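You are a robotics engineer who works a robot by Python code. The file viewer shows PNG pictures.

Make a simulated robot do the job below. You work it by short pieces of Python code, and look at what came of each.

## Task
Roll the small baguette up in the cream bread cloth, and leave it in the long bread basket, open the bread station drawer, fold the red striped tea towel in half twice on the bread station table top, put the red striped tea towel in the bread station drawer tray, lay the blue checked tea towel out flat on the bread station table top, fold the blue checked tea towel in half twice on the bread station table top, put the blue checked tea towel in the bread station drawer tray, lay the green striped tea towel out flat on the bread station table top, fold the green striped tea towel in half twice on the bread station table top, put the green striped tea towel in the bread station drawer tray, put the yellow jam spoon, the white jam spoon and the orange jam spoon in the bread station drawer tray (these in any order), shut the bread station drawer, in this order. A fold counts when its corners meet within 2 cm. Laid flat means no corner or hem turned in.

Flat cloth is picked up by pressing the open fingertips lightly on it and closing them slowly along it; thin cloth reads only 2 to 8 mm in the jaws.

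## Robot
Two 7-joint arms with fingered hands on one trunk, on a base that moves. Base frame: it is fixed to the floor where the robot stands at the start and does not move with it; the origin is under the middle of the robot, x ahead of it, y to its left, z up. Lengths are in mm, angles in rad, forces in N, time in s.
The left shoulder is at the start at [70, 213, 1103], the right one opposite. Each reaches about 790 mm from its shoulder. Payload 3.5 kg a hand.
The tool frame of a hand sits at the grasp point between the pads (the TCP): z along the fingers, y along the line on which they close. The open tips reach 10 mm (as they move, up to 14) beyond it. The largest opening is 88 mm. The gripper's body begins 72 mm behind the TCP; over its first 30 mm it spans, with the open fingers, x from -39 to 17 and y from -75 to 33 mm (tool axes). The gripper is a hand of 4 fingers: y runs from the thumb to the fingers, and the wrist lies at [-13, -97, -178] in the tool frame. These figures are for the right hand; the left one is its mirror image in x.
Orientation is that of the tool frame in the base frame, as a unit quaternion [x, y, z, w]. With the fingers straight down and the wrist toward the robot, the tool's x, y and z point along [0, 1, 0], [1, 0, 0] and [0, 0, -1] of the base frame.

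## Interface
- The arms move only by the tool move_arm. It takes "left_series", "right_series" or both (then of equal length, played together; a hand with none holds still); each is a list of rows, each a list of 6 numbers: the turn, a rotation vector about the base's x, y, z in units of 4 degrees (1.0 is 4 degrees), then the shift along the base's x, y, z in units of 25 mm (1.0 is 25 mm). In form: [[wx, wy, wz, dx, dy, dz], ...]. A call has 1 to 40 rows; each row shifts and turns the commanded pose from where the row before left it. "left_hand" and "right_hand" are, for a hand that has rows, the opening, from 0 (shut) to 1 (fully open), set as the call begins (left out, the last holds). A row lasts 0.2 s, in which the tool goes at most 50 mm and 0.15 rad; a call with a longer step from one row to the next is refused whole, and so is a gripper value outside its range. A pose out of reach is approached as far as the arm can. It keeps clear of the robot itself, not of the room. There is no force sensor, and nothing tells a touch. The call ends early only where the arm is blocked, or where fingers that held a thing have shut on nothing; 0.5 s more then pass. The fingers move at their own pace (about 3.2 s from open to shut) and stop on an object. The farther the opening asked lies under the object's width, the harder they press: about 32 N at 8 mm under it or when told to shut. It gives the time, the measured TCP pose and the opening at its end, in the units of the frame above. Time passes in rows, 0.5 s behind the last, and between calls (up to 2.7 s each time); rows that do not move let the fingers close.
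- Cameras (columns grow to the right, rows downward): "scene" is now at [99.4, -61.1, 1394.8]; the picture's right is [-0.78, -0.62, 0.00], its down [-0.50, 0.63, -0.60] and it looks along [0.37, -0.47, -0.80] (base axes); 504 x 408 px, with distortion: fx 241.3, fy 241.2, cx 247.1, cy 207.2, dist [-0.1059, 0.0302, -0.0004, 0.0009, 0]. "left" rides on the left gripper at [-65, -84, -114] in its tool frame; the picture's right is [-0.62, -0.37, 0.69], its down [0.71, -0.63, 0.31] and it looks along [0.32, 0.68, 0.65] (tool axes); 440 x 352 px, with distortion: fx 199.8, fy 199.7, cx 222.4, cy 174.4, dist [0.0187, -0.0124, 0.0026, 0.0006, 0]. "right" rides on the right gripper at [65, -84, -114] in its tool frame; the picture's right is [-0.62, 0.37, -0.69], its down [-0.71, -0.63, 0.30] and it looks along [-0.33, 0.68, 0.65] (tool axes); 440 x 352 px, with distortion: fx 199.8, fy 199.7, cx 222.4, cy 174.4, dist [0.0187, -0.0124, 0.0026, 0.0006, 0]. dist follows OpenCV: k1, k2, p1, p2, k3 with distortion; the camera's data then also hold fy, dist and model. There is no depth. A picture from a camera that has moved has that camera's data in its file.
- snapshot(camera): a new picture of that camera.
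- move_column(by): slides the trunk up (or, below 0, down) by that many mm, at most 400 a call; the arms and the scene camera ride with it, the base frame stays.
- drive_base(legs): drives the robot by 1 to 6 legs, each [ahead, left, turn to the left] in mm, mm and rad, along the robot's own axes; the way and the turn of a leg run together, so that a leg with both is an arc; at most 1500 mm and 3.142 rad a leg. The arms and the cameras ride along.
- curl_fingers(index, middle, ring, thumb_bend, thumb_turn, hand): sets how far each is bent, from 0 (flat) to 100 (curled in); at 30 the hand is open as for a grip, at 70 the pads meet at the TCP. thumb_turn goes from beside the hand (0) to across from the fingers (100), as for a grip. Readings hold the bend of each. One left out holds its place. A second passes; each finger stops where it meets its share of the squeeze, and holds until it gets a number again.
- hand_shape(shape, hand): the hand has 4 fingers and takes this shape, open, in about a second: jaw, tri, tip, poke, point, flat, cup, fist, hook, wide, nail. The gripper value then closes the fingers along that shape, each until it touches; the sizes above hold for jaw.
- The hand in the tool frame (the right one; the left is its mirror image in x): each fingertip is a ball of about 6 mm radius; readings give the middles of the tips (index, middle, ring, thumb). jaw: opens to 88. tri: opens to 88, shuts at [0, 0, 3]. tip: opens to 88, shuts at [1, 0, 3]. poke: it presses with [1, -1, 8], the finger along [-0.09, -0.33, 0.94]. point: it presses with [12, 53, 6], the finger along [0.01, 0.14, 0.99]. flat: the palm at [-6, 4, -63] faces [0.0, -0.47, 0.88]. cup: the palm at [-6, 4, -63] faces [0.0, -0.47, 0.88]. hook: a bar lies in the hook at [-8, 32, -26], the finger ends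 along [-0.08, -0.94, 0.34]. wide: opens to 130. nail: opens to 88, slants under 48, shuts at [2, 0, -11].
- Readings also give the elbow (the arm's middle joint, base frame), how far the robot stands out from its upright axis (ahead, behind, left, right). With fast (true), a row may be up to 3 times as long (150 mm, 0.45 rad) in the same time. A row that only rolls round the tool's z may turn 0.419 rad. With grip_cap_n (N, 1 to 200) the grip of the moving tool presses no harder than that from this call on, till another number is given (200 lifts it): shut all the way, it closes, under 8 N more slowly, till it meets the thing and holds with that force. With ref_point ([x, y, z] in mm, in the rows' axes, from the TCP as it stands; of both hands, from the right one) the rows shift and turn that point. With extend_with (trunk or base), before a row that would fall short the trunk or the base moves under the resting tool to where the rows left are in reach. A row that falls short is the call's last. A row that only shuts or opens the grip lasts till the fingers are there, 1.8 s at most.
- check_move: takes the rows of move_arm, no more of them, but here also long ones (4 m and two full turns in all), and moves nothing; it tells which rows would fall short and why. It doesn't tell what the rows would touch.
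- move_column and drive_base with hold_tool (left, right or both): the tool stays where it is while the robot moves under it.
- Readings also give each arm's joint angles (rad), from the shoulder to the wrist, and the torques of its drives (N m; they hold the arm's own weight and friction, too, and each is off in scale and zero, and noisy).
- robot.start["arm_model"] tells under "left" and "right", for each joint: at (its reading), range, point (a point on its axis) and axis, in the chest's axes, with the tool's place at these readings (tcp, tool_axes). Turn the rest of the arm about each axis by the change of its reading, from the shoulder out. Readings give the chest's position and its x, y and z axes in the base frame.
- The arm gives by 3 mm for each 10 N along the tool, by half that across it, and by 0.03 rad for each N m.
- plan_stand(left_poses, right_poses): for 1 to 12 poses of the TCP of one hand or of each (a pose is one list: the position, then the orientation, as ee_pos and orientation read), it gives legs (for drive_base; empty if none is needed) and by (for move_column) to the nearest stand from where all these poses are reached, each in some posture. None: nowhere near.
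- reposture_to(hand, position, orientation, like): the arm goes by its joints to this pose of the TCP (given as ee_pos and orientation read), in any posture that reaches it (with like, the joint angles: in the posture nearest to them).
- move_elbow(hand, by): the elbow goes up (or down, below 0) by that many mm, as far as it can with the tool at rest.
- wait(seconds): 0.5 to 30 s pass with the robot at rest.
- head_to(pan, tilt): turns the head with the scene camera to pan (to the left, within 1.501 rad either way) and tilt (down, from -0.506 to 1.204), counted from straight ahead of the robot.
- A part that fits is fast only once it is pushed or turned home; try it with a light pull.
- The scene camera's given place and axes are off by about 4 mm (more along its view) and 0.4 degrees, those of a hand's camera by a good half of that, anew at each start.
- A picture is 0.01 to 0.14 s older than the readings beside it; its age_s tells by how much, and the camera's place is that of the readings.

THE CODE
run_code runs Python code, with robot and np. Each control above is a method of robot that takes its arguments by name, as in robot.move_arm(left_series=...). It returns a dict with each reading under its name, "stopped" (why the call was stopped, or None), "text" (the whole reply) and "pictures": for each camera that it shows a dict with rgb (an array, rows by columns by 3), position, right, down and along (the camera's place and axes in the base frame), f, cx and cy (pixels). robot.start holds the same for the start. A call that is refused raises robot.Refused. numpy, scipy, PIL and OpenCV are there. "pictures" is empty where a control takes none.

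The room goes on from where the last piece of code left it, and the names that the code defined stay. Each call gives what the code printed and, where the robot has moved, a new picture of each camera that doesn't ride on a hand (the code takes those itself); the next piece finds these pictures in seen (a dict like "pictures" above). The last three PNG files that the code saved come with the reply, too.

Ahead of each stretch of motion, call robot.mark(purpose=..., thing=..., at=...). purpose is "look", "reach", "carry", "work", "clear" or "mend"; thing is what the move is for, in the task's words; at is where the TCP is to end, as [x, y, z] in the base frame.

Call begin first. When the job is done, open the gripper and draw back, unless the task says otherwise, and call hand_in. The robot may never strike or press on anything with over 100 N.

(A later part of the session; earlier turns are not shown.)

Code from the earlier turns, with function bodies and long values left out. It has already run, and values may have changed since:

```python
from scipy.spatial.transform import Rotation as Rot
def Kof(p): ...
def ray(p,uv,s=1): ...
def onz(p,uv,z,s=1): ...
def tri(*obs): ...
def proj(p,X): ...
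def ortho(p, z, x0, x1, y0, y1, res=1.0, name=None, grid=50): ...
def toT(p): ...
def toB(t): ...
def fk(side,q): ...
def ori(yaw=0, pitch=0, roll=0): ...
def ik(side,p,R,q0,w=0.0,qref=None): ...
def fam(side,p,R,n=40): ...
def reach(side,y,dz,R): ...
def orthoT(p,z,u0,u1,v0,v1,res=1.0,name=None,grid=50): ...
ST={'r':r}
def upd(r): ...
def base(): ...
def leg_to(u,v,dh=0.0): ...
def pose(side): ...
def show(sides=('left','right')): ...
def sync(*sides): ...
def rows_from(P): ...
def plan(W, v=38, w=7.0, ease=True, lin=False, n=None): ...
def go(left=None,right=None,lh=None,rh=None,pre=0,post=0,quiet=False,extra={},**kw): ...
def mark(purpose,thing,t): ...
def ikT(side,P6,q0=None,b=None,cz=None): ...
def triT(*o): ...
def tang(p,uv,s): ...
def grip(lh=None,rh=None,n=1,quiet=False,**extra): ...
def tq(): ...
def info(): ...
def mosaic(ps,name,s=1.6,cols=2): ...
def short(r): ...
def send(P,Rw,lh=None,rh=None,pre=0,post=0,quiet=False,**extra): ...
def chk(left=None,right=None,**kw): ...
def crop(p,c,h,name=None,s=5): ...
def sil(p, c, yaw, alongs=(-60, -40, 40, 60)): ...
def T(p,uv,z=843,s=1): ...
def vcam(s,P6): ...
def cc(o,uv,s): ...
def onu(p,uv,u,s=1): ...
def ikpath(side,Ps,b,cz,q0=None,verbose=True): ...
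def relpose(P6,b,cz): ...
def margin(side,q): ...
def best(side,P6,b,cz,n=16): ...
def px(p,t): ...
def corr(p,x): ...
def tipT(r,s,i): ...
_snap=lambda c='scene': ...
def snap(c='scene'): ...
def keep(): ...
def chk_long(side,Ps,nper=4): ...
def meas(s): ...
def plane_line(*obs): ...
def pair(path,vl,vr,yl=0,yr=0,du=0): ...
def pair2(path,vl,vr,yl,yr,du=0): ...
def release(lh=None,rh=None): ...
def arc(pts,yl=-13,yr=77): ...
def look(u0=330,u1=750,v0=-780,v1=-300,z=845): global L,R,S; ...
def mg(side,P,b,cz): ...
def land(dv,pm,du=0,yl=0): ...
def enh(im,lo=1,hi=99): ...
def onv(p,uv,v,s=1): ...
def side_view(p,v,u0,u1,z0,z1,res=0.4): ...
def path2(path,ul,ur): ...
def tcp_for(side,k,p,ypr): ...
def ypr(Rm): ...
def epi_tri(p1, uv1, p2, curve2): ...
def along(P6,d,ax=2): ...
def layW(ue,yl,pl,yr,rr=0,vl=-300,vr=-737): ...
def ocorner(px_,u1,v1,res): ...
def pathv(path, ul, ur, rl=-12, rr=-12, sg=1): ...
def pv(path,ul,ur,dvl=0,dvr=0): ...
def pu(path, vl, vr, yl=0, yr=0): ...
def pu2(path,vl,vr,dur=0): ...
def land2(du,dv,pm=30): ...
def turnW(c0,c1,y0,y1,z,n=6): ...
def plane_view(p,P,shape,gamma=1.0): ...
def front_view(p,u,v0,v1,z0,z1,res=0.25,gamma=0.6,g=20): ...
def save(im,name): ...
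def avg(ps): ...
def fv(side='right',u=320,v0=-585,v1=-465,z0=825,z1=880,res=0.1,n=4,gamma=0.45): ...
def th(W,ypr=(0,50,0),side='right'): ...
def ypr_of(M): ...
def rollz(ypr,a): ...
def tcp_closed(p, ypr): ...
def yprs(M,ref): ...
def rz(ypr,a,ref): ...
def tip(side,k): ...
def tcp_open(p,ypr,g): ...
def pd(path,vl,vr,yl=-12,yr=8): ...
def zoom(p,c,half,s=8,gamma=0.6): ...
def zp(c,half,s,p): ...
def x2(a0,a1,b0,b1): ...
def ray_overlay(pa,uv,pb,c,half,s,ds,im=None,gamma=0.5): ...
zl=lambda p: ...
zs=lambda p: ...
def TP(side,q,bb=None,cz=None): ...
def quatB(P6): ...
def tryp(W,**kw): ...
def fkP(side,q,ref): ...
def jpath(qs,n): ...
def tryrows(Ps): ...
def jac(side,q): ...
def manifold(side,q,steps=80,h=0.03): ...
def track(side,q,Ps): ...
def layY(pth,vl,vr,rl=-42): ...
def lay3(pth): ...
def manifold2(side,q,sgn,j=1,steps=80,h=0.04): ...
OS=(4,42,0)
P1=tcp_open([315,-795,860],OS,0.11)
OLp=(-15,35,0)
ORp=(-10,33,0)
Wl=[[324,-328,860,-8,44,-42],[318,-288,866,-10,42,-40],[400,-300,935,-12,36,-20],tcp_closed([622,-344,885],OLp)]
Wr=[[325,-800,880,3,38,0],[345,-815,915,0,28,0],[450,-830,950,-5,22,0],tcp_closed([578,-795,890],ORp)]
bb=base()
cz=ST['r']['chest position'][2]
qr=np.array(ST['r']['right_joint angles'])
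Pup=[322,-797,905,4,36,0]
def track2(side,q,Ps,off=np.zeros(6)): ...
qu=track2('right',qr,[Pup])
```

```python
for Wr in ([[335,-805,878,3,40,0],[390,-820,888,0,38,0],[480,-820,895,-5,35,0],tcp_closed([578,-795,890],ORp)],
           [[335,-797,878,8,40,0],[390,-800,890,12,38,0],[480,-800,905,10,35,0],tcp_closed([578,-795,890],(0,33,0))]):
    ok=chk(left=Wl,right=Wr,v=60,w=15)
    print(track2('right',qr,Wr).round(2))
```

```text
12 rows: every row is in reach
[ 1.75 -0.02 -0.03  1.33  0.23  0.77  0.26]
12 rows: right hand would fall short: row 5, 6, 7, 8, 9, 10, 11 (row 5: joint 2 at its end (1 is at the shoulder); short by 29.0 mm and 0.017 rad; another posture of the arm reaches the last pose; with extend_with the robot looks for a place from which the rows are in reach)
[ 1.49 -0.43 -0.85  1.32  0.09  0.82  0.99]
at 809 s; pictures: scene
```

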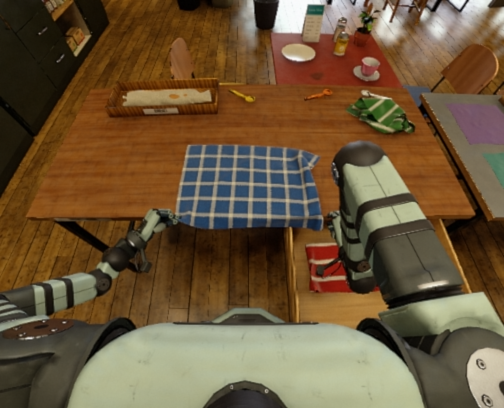

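```python
mark('clear','blue checked tea towel',[318,-288,866])
go(left=[[330,-342,868,-8,44,-42]],lh=0.42,n=5,post=1,quiet=True); print(ST['r']['left_finger_gap'])
OLp=(-15,33,0); ORp=(-12,33,0)
Wl=[[322,-305,864,-9,43,-42],[335,-285,900,-10,40,-35],[470,-310,935,-12,36,-15],tcp_open([622,-344,882],OLp,0.42)]
Wr=[[335,-805,878,0,40,0],[390,-820,888,-5,38,0],[480,-820,895,-10,35,0],tcp_open([574,-795,882],ORp,0.11)]
if chk(left=Wl,right=Wr,v=55,w=12):
    mark('reach','blue checked tea towel',Wr[-1])
    go(left=Wl,right=Wr,v=55,w=12,post=1)
    S1=avg([snap('scene') for _ in range(3)]); R1=avg([snap('right') for _ in range(3)]); L1=avg([snap('left') for _ in range(3)])
    orthoT(S1,844,280,720,-900,-250,0.6,'a.png',50)
    orthoT(R1,845,500,680,-860,-680,0.2,'b.png',10)
    orthoT(L1,844,560,700,-440,-280,0.2,'c.png',10)
```

```text
36.5
11 rows: every row is in reach
t 813.5 stopped None base [-109.9  -545.15   -0.  ] chest z 1222.2
  left [ 641.1 -349.4  897.1] ypr [-14.9  32.7  -0.4] gap 36.5 bend [52.0, 93.0, 95.0, 54.0, 100.0] elbow [ 201. -215. 1093.] q [ 1.04  0.52  1.83  0.89  0.02  0.11 -1.88]
  right [ 581.1 -797.3  889.9] ypr [-11.8  33.1  -0.3] gap 12.2 bend [66.0, 93.0, 95.0, 64.0, 100.0] elbow [ 254. -798. 1242.] q [ 1.73  0.14  0.21  1.33  0.25  0.83 -0.  ]
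   err left [ 0.6 -0.4 -0.3  0.1 -0.3 -0.4]
   err right [-0.4 -0.7 -0.1  0.2  0.1 -0.3]
at 814 s; pictures: scene, a.png, b.png, c.png
```

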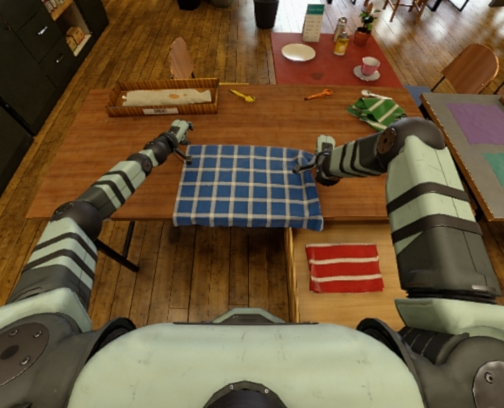

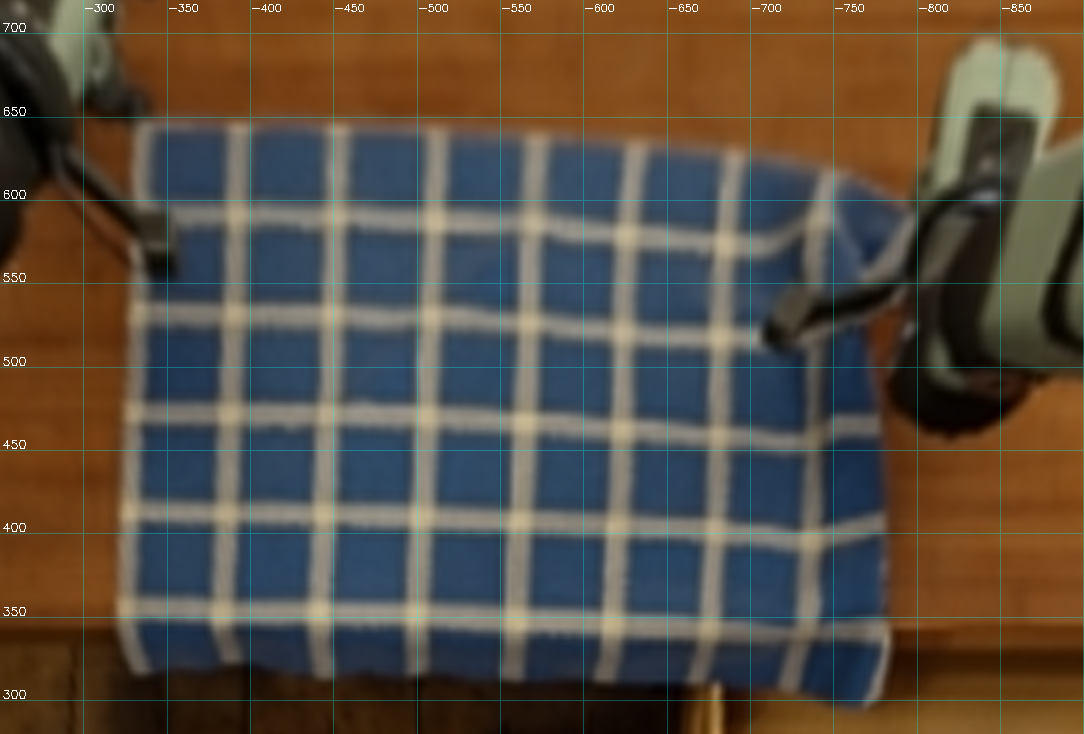

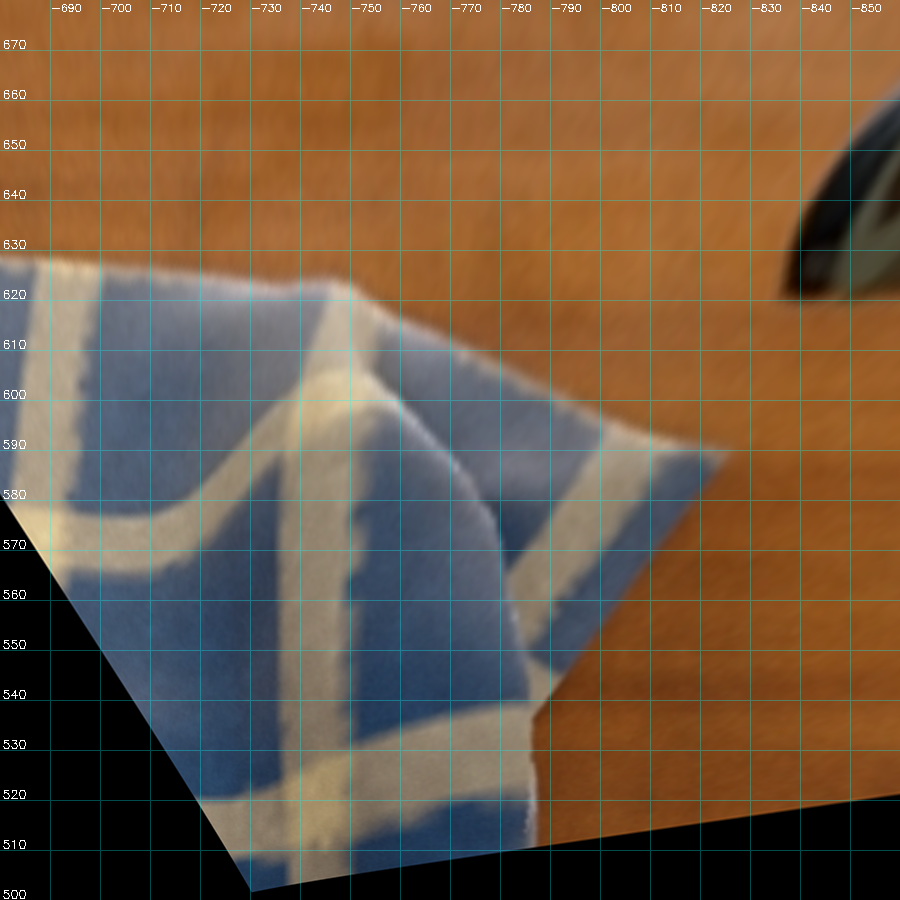

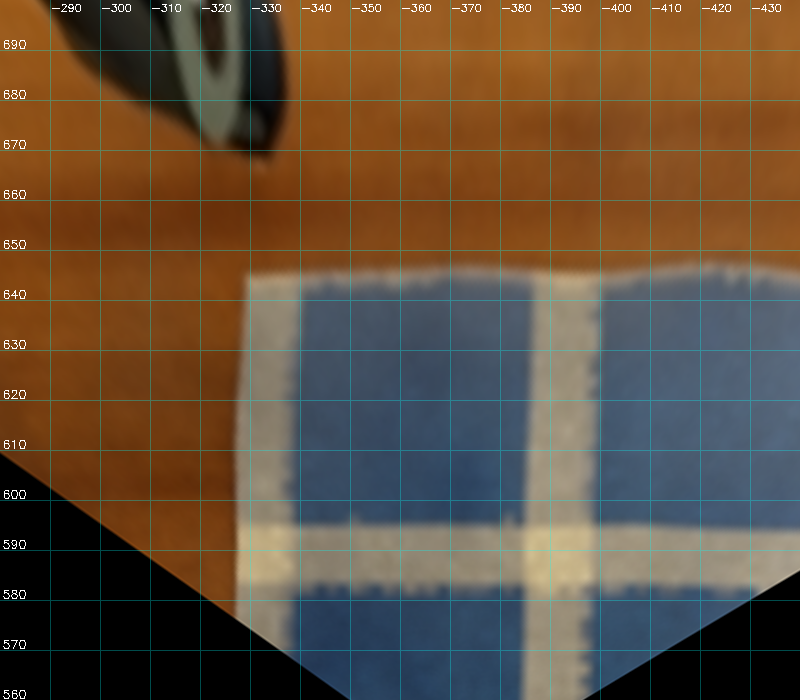

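```python
mark('work','blue checked tea towel',[640,-818,856])
r=upd(robot.move_elbow(hand='right',by=-90)); show(('right',))
Wl=th([[628,-345,862],[628,-345,848]],OLp,'left'); Wr=th([[582,-802,862],[582,-802,848]],ORp,'right')
go(left=Wl,right=Wr,v=18,post=1)
print(tip('left',3),tip('right',3)); info()
```

```text
t 815.2 stopped None base [-109.9  -545.15   -0.  ] chest z 1222.3
  right [ 581.9 -798.3  889.3] ypr [-11.6  32.9  -0.4] gap 12.2 bend [66.0, 93.0, 95.0, 64.0, 100.0] elbow [ 202. -918. 1150.] q [ 1.33  0.64  1.13  1.33 -0.13  0.87 -1.23]
t 816.8 stopped None base [-109.9  -545.15   -0.  ] chest z 1222.5
  left [ 648.  -351.8  865.2] ypr [-14.9  32.8  -0.3] gap 36.3 bend [52.0, 93.0, 95.0, 54.0, 100.0] elbow [ 209. -250. 1082.] q [ 1.03  0.39  1.8   0.65 -0.04 -0.01 -1.88]
  right [ 591.3 -804.3  856.5] ypr [-12.   32.9  -0.1] gap 10.5 bend [66.0, 93.0, 95.0, 66.0, 100.0] elbow [ 208. -899. 1131.] q [ 1.26  0.56  1.09  1.16 -0.18  0.8  -1.19]
   err left [ 0.9 -1.9  0.9  0.1 -0.2 -0.3]
   err right [-0.1 -0.7 -0.6  0.  -0.1 -0.1]
[ 630.18 -347.25  850.96] [ 583.26 -803.34  848.32]
left err [ 0.9 -1.9  0.9  0.1 -0.2 -0.3] z 865.2 tq [14.69, -0.17, 2.36, 0.58, -0.72, 0.15, -0.29] bend [52.0, 93.0, 95.0, 54.0, 100.0] tipz [3.9, -39.4, -46.2, 2.0] gap 36.3
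right err [-0.1 -0.7 -0.6  0.  -0.1 -0.1] z 856.5 tq [9.57, 1.29, 4.66, 0.42, -0.98, 0.16, -0.06] bend [66.0, 93.0, 95.0, 66.0, 100.0] tipz [3.7, -39.2, -45.8, 2.5] gap 10.5
at 817 s; pictures: scene
```

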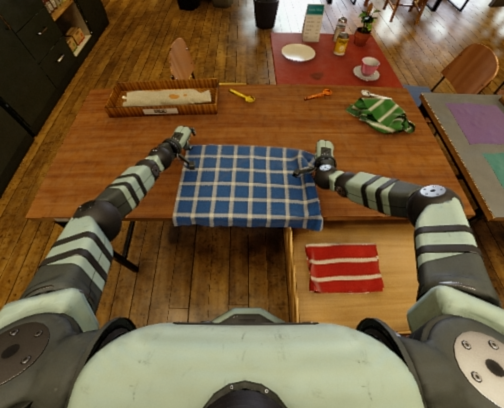

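```python
Wr=[tcp_for('right',3,[583,-803,847],ORp),tcp_for('right',3,[606,-812,847],(-2,34,0)),tcp_for('right',3,[632,-819,847],(8,35,0))]
if chk(right=Wr,v=22,w=8):
    go(right=Wr,v=22,w=8,post=1)
    print(tip('left',3),tip('right',3))
    S1=avg([snap('scene') for _ in range(3)]); R1=avg([snap('right') for _ in range(3)])
    orthoT(S1,844,280,720,-900,-250,0.6,'a.png',50)
    save(zoom(R1,(176,220),130,4,0.5),'b.png')
```

```text
5 rows: every row is in reach
t 818.5 stopped None base [-109.9  -545.15   -0.  ] chest z 1222.4
  right [ 640.1 -817.8  857.3] ypr [ 8.1 35.   0.2] gap 9.0 bend [66.0, 93.0, 95.0, 67.0, 100.0] elbow [ 214. -863. 1105.] q [ 1.19  0.43  0.97  0.58 -0.36  0.12 -1.13]
   err right [ 0.6 -0.6  1.8  0.1 -0.   0.2]
[ 629.98 -346.5   850.33] [ 633.18 -818.49  847.91]
at 819 s; pictures: scene, a.png, b.png
```

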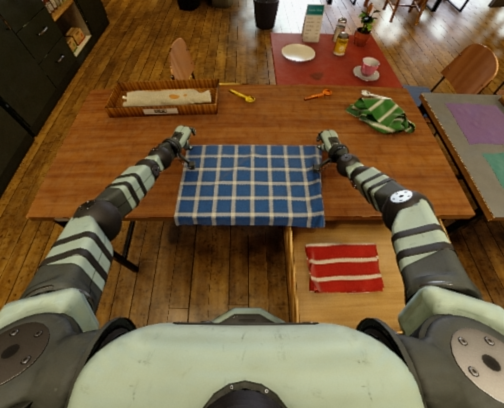

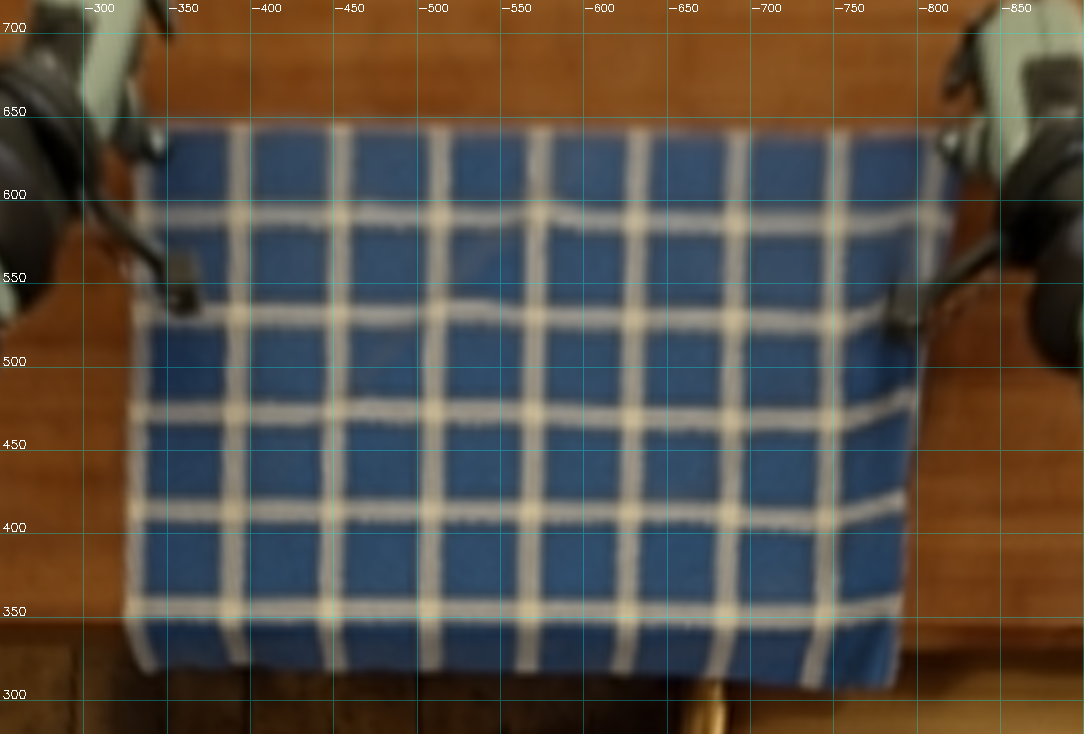

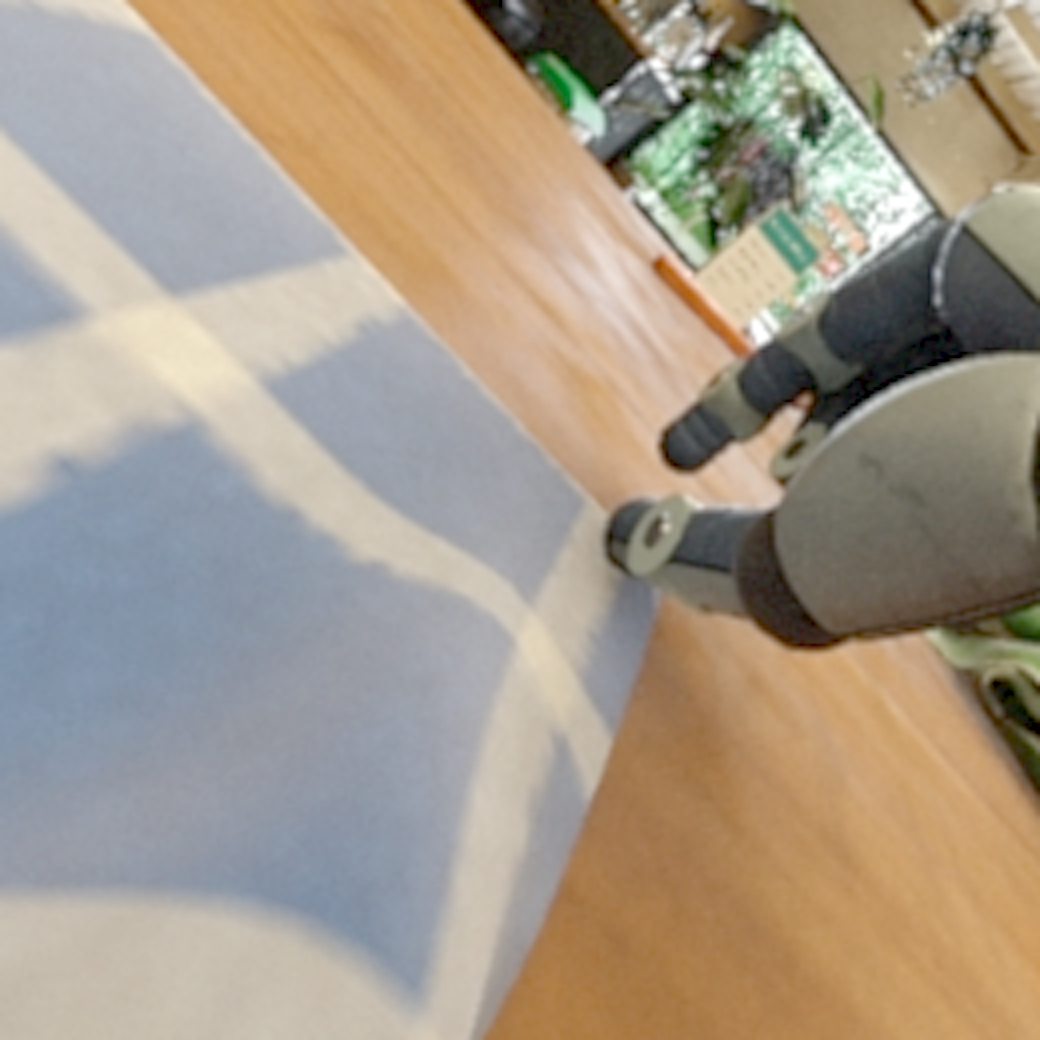

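```python
mark('work','blue checked tea towel',[694,-818,857])
b=base()
r=upd(robot.drive_base(legs=[leg_to(b[0]+54,b[1])])); sync(); show()
print(tip('left',3),tip('right',3))
S1=avg([snap('scene') for _ in range(3)]); R1=avg([snap('right') for _ in range(3)])
orthoT(S1,844,300,740,-900,-250,0.6,'a.png',50)
save(zoom(R1,(176,220),130,4,0.5),'b.png')
```

```text
t 820.0 stopped None base [ -53.85 -546.93   -0.01] chest z 1222.5
  left [ 701.3 -350.8  866.4] ypr [-15.1  32.8   0.1] gap 37.4 bend [52.0, 93.0, 95.0, 53.0, 100.0] elbow [ 263. -249. 1082.] q [ 1.03  0.39  1.79  0.64 -0.04 -0.01 -1.88]
  right [ 694.7 -817.9  857.2] ypr [ 8.  35.2  0.2] gap 12.0 bend [66.0, 93.0, 95.0, 65.0, 100.0] elbow [ 268. -862. 1104.] q [ 1.19  0.43  0.97  0.57 -0.36  0.12 -1.13]
[ 681.35 -345.54  851.1 ] [ 685.71 -818.37  848.35]
at 820 s; pictures: scene, a.png, b.png
```

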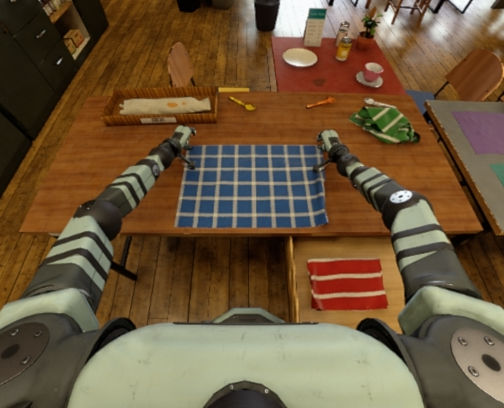

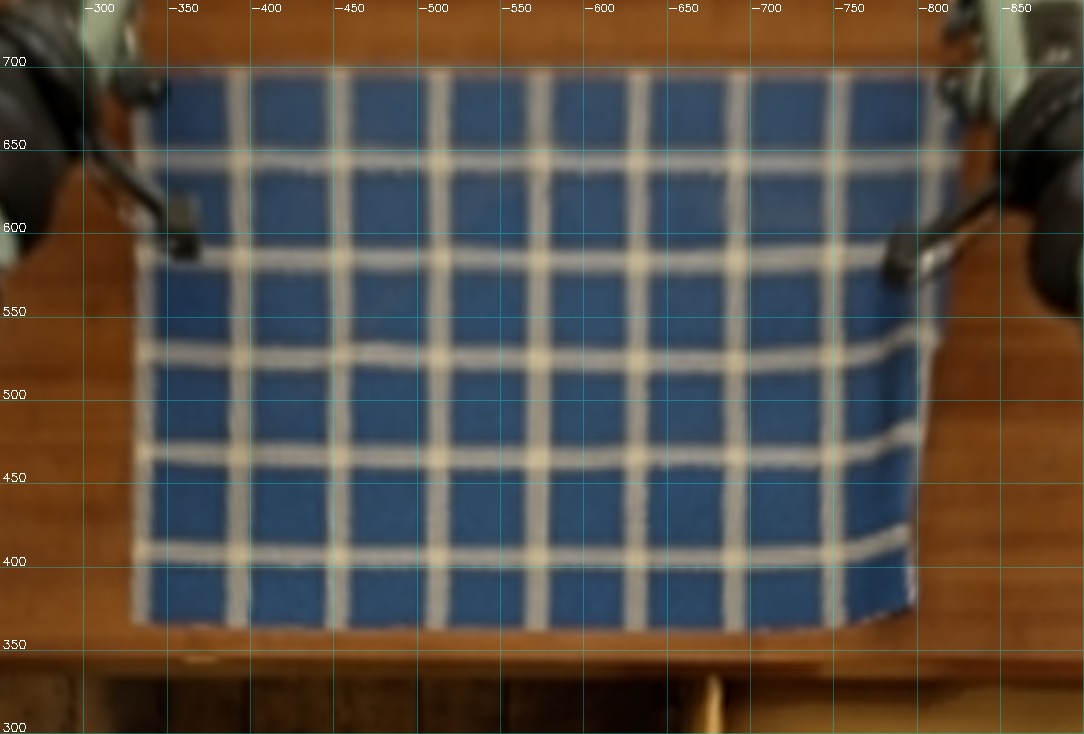

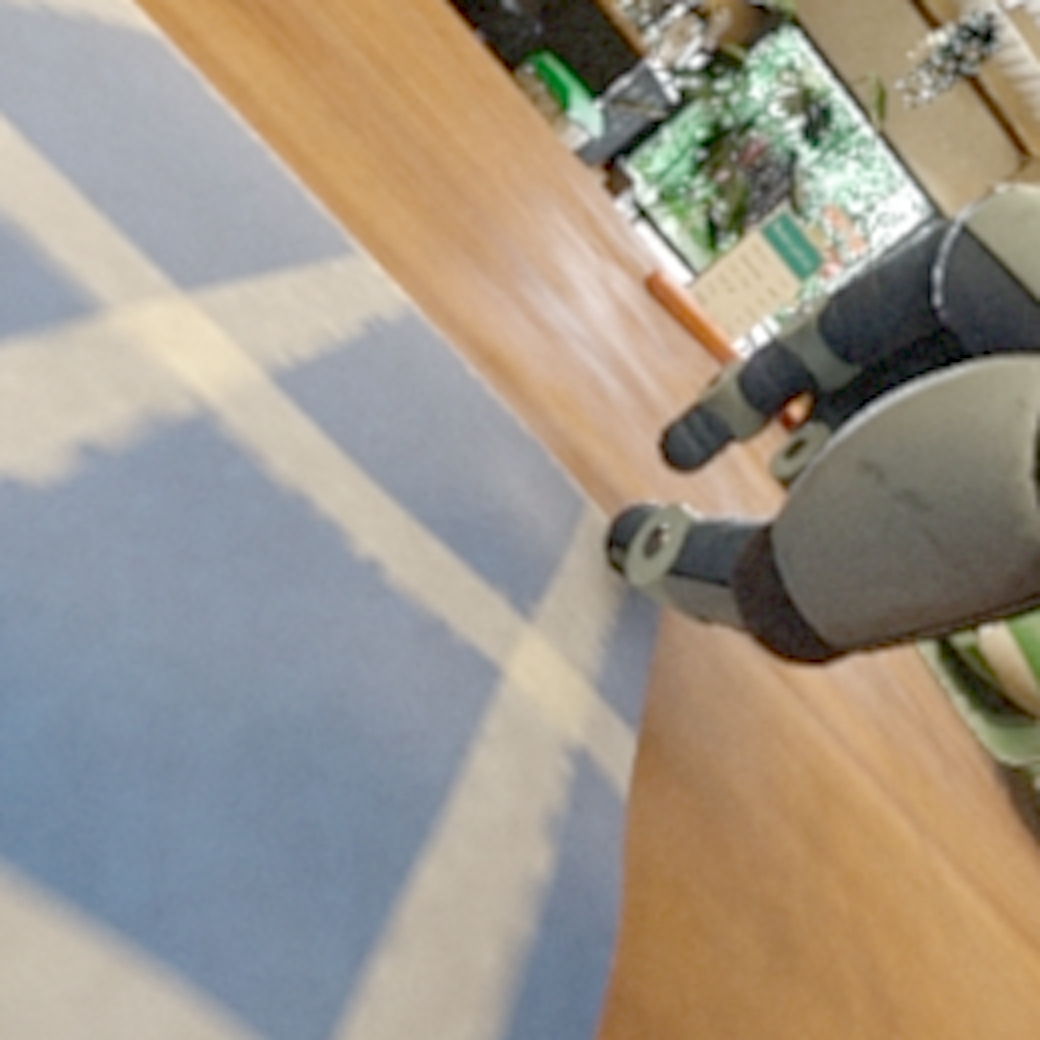

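```python
mark('clear','blue checked tea towel',[560,-820,915])
go(left=[[695,-350,895,-15,33,0],[600,-345,915,-14,35,0]],right=[[690,-820,890,6,35,0],[590,-815,915,2,38,0]],lh=0.42,rh=0.42,v=45,w=10,quiet=True)
r=upd(robot.drive_base(legs=[leg_to(-150,-560)])); sync(); show()
OR2=(0,44,0)
Wl=[[440,-350,915,-12,40,0],tcp_open([378,-346,885],(-12,44,0),0.42)]
Wr=[[410,-805,915,0,42,0],tcp_open([335,-785,862],OR2,0.42)]
if chk(left=Wl,right=Wr,v=45,w=10):
    mark('reach','blue checked tea towel',Wr[-1])
    go(left=Wl,right=Wr,v=45,w=10,post=1)
    R1=avg([snap('right') for _ in range(4)]); S1=avg([snap('scene') for _ in range(2)])
    save(front_view(R1,362,-850,-720,830,900,res=0.12,gamma=0.45,g=10),'a.png')
    orthoT(S1,844,300,740,-900,-250,0.6,'b.png',50)
```

```text
t 823.8 stopped None base [-148.73 -564.02    0.01] chest z 1222.9
  left [ 502.7 -354.1  915.3] ypr [-13.6  34.7  -0.1] gap 37.6 bend [52.0, 93.0, 95.0, 52.0, 100.0] elbow [  92. -144. 1096.] q [ 0.91  0.86  1.79  1.54 -0.14  0.41 -1.88]
  right [ 496.  -824.   915.5] ypr [ 2.5 37.9 -0. ] gap 37.8 bend [53.0, 93.0, 95.0, 53.0, 100.0] elbow [ 131. -980. 1180.] q [ 1.46  0.84  0.85  1.57 -0.53  0.68 -1.45]
5 rows: every row is in reach
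t 825.4 stopped None base [-148.63 -564.      0.01] chest z 1223.8
  left [ 393.7 -348.5  903.4] ypr [-12.2  43.8   0.3] gap 37.6 bend [52.0, 93.0, 95.0, 52.0, 100.0] elbow [  28. -112. 1082.] q [ 0.64  1.02  1.66  1.87 -0.74  0.42 -2.19]
  right [ 350.6 -785.1  880.9] ypr [-0.3 43.8 -0. ] gap 37.8 bend [53.0, 93.0, 95.0, 53.0, 100.0] elbow [  84. -980. 1084.] q [ 0.94  0.85  0.96  1.89 -1.46  0.71 -2.35]
   err left [ 0.1  0.8 -0.4 -0.2 -0.2  0.3]
   err right [-0.3 -0.1  0.1 -0.3 -0.2 -0. ]
at 825 s; pictures: scene, a.png, b.png
```

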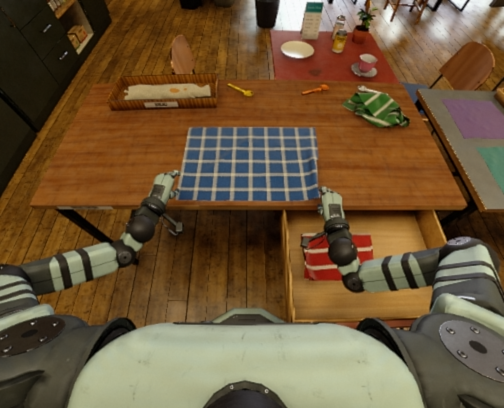

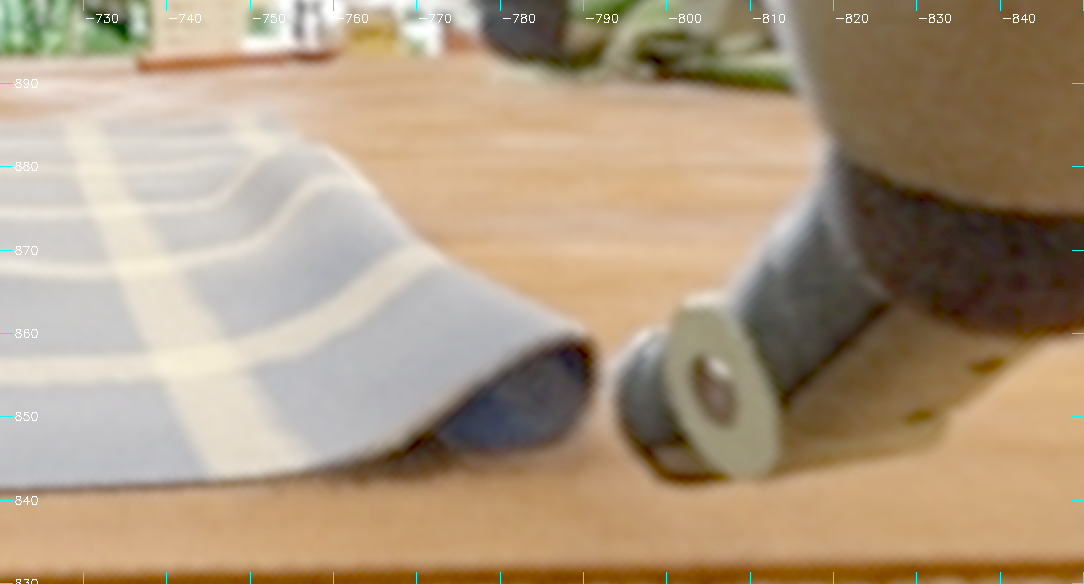

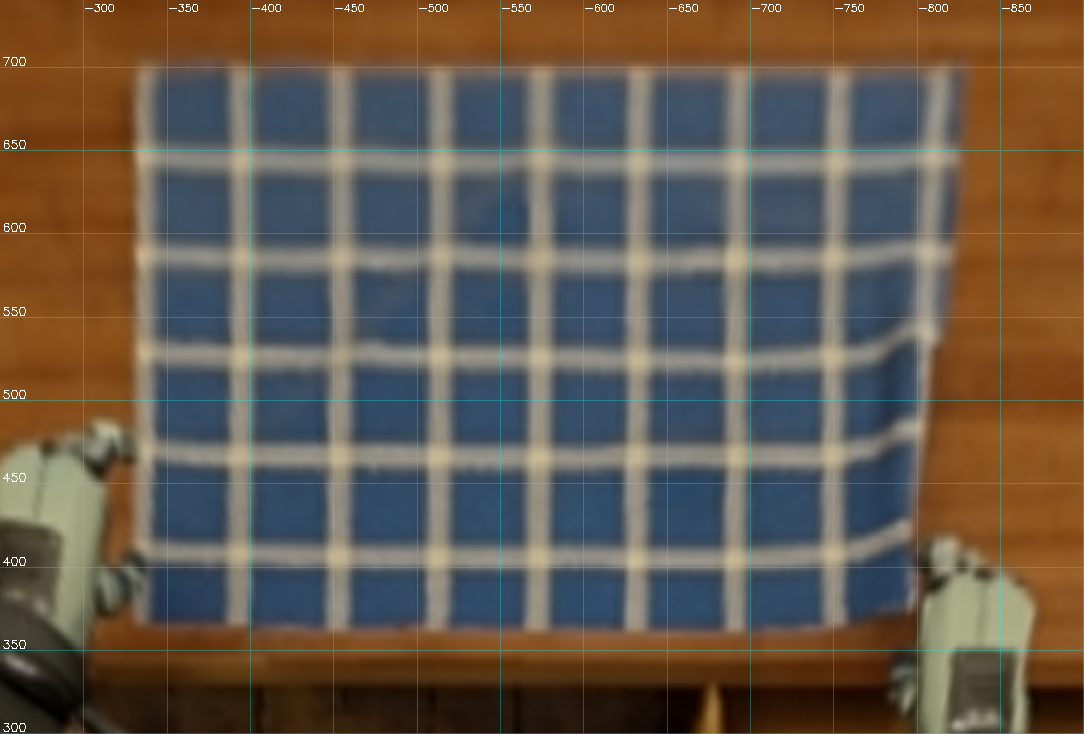

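```python
mark('work','blue checked tea towel',[390,-805,875])
Wr=th([[350,-783.5,854],[368,-784,853],[376,-785,854]],OR2)
if chk(right=Wr,v=14):
    go(right=Wr,v=14,post=1); print(tip('right',3))
    R1=avg([snap('right') for _ in range(4)])
    save(front_view(R1,368,-850,-720,830,900,res=0.12,gamma=0.45,g=10),'a.png')
```

```text
5 rows: every row is in reach
t 827.6 stopped None base [-148.63 -564.      0.01] chest z 1223.0
  right [ 392.6 -785.1  873.9] ypr [-0.4 43.8  0.1] gap 37.8 bend [53.0, 93.0, 95.0, 53.0, 100.0] elbow [  83. -978. 1081.] q [ 0.91  0.85  1.13  1.75 -1.21  0.7  -2.19]
   err right [-0.1  0.2 -0.  -0.4 -0.2  0.1]
[ 375.8  -784.72  854.01]
at 828 s; pictures: scene, a.png
```

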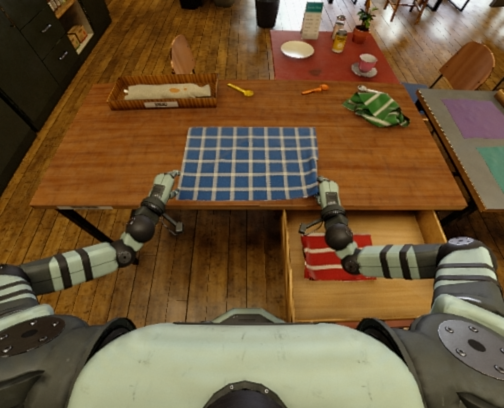

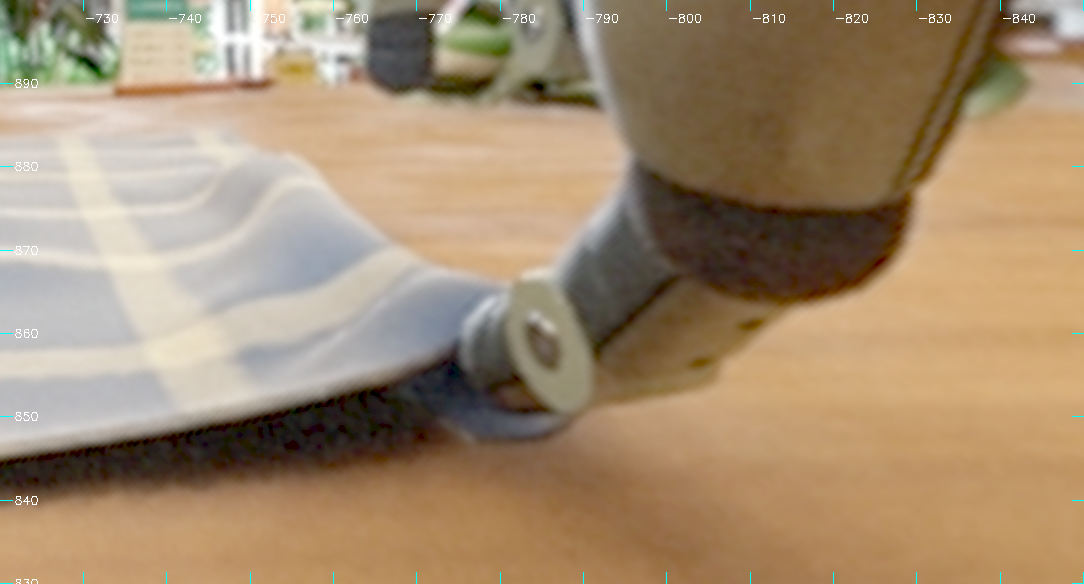

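```python
cpos=toT(np.array(R1['position'])); print(cpos)
print(onu(R1,px(R1,tip('right',3)),368))
S1=avg([snap('scene') for _ in range(4)])
save(zoom(S1,px(S1,[390,-780,850]),25,20,0.6),'a.png')
save(zoom(R1,px(R1,tip('right',3)),35,14,0.45),'b.png')
```

```text
[ 253.84 -720.05  897.9 ]
[ 368.  -780.6  856.8]
at 828 s; pictures: a.png, b.png
```

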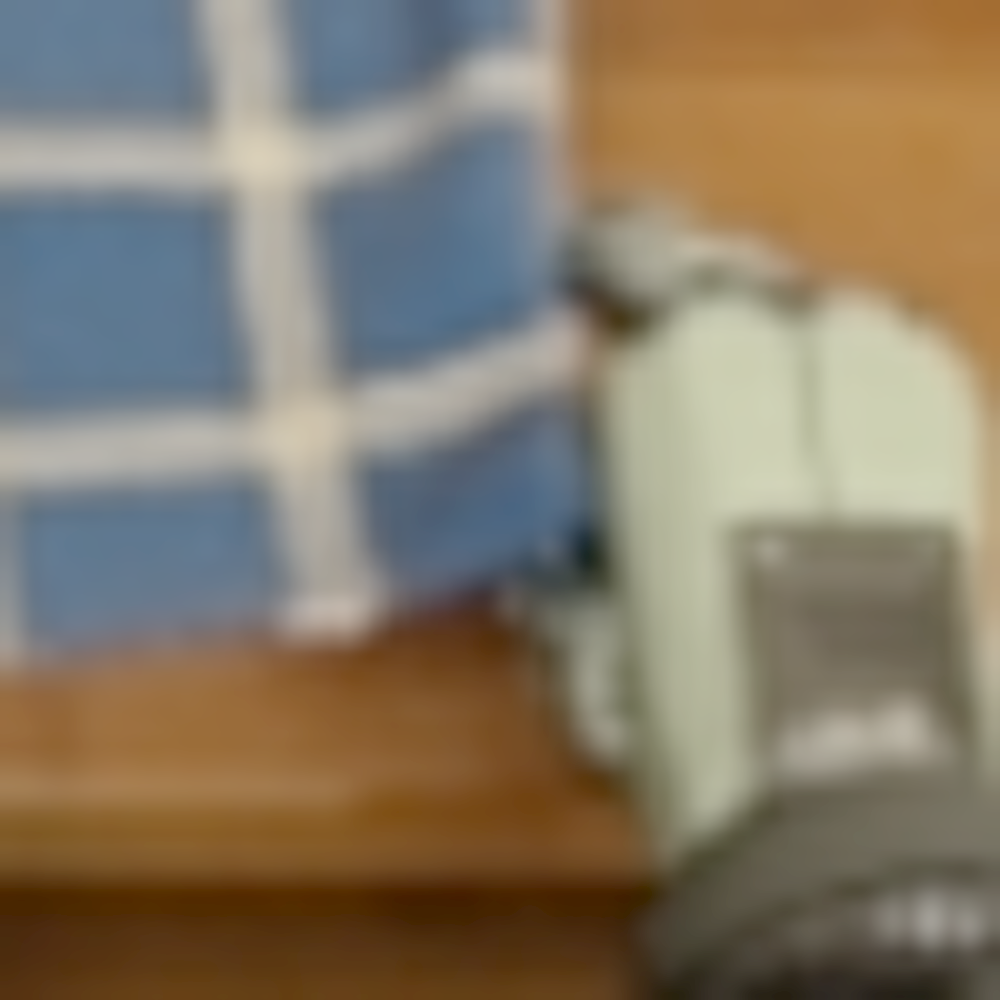

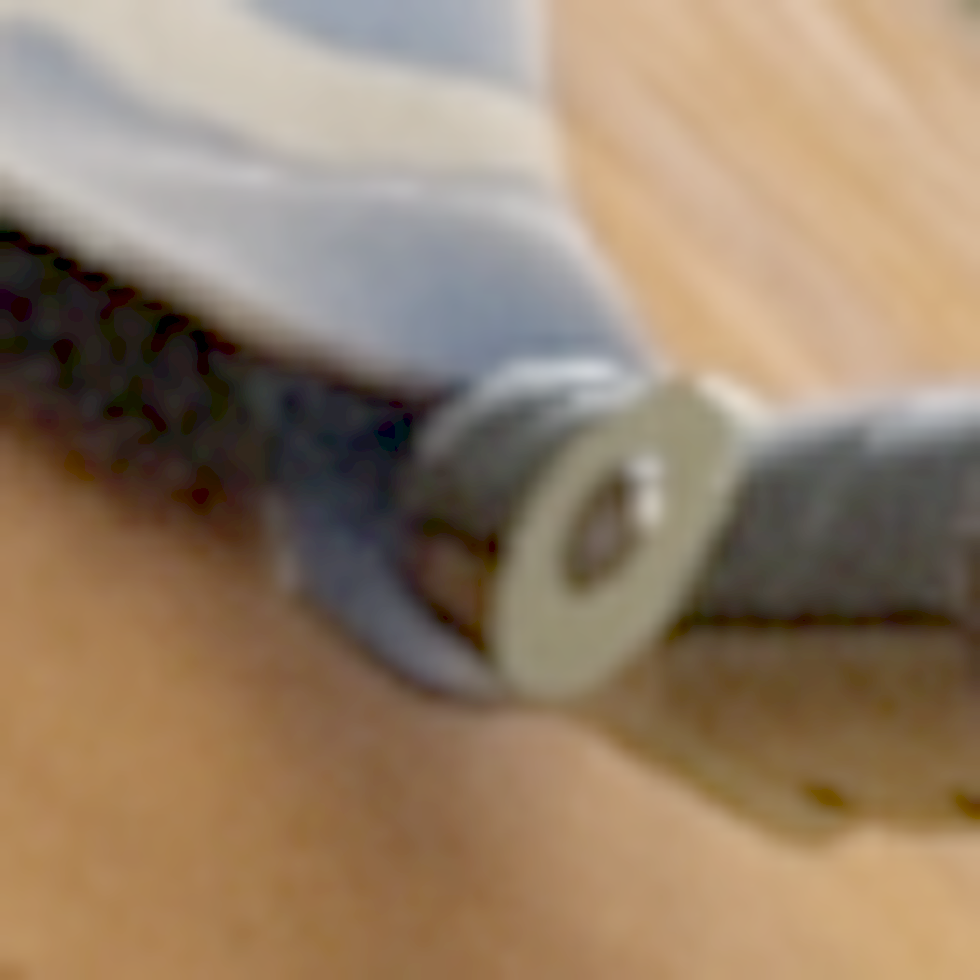

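```python
Wr=th([[378,-785,864],[381,-785,878]],OR2)
go(right=Wr,v=9,post=1); print(tip('right',3))
R1=avg([snap('right') for _ in range(4)]); S1=avg([snap('scene') for _ in range(2)])
save(front_view(R1,372,-850,-720,830,900,res=0.12,gamma=0.45,g=10),'a.png')
save(zoom(S1,px(S1,[420,-780,850]),35,14,0.6),'b.png')
```

```text
t 828.7 stopped None base [-148.63 -564.      0.01] chest z 1223.0
  right [ 397.6 -785.7  898. ] ypr [-0.3 43.8 -0. ] gap 37.8 bend [53.0, 93.0, 95.0, 53.0, 100.0] elbow [  85. -986. 1095.] q [ 0.96  0.89  1.14  1.83 -1.18  0.74 -2.21]
   err right [-0.2 -0.4  0.1 -0.3 -0.2 -0. ]
[ 380.75 -785.3   878.13]
at 829 s; pictures: scene, a.png, b.png
```

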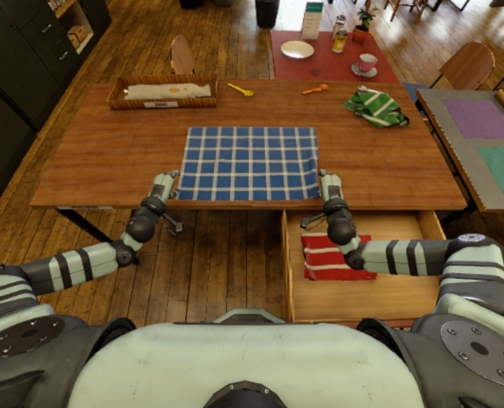

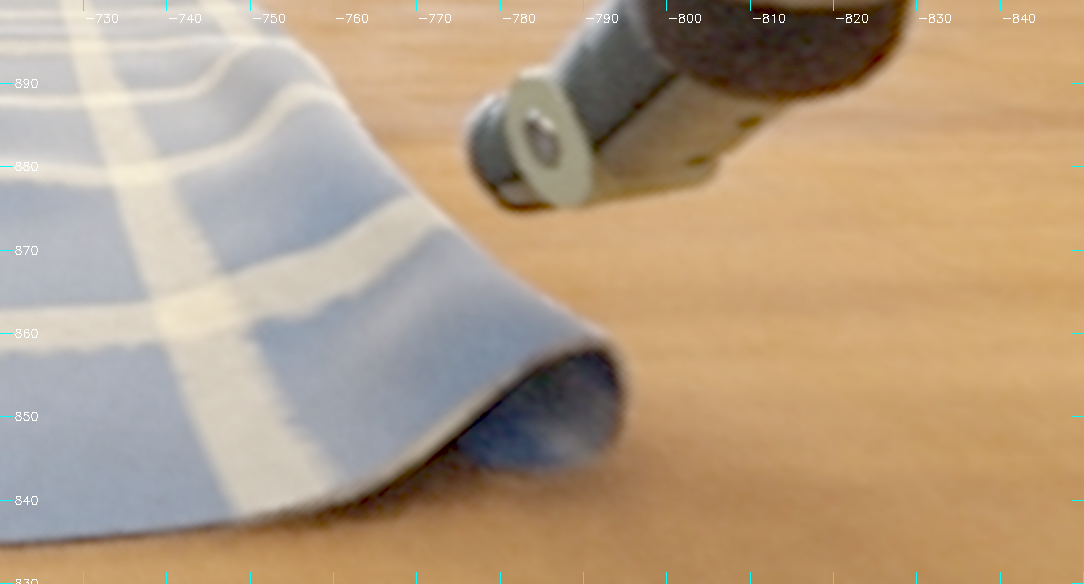

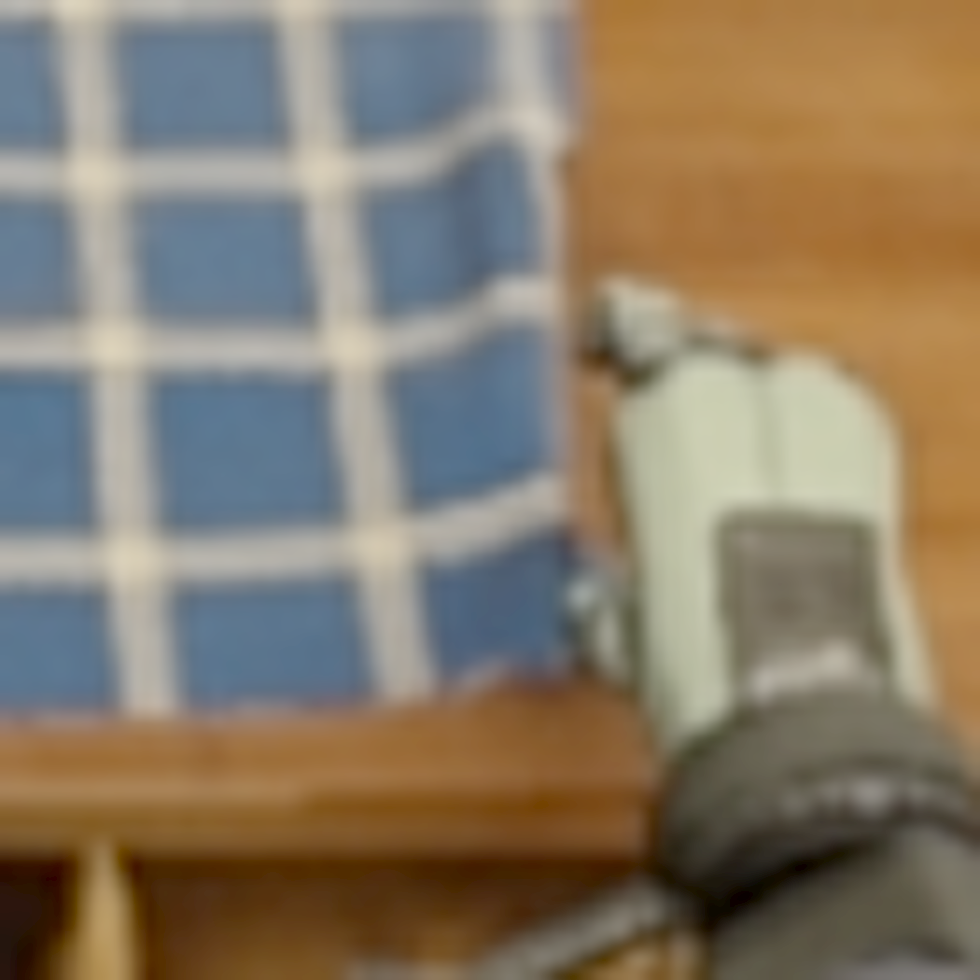

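```python
OR3=(0,28,0)
mark('work','blue checked tea towel',[558,-808,865])
Wr=[tcp_for('right',3,[450,-790,895],(0,36,0))]+th([[538,-789,884],[540,-795,867],[539,-808,849]],OR3)
if chk(right=Wr,v=32,w=8):
    go(right=Wr[:2],v=45,w=8,quiet=True); go(right=Wr[2:],v=10,post=1); print(tip('right',3))
    S1=avg([snap('scene') for _ in range(3)])
    orthoT(S1,844,330,720,-880,-650,0.35,'a.png',20)
```

```text
8 rows: every row is in reach
t 831.8 stopped None base [-148.63 -564.      0.01] chest z 1223.1
  right [ 560.8 -808.   863.8] ypr [-0.4 28.   0.1] gap 37.8 bend [53.0, 93.0, 95.0, 53.0, 100.0] elbow [ 153. -928. 1118.] q [ 1.16  0.64  1.41  1.12 -0.08  0.48 -1.47]
   err right [ 0.2  0.3  0.3 -0.4  0.   0.1]
[ 539.17 -807.57  849.26]
at 832 s; pictures: scene, a.png
```

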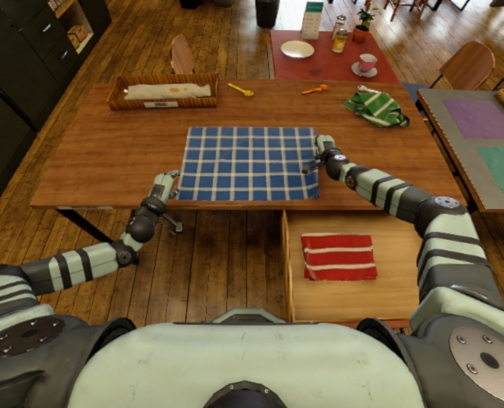

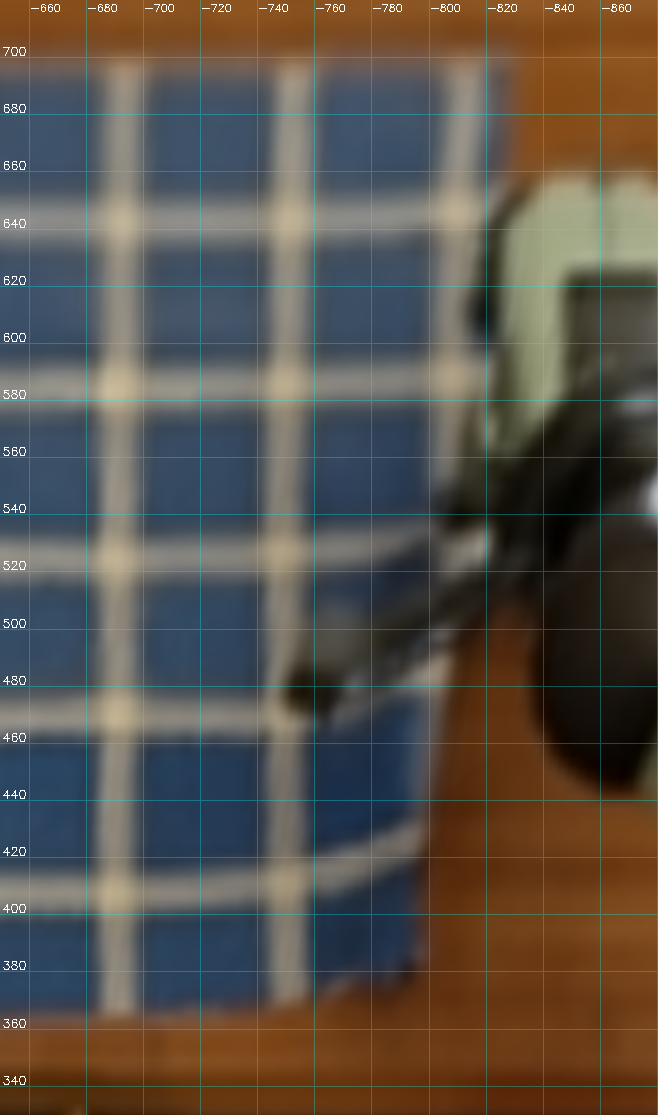

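```python
R1=avg([snap('right') for _ in range(3)]); L1=avg([snap('left') for _ in range(3)])
save(zoom(R1,(176,220),130,4,0.5),'a.png')
orthoT(R1,845,470,640,-860,-720,0.2,'b.png',10)
save(zoom(L1,(300,130),140,4,0.5),'c.png')
```

```text
at 832 s; pictures: a.png, b.png, c.png
```

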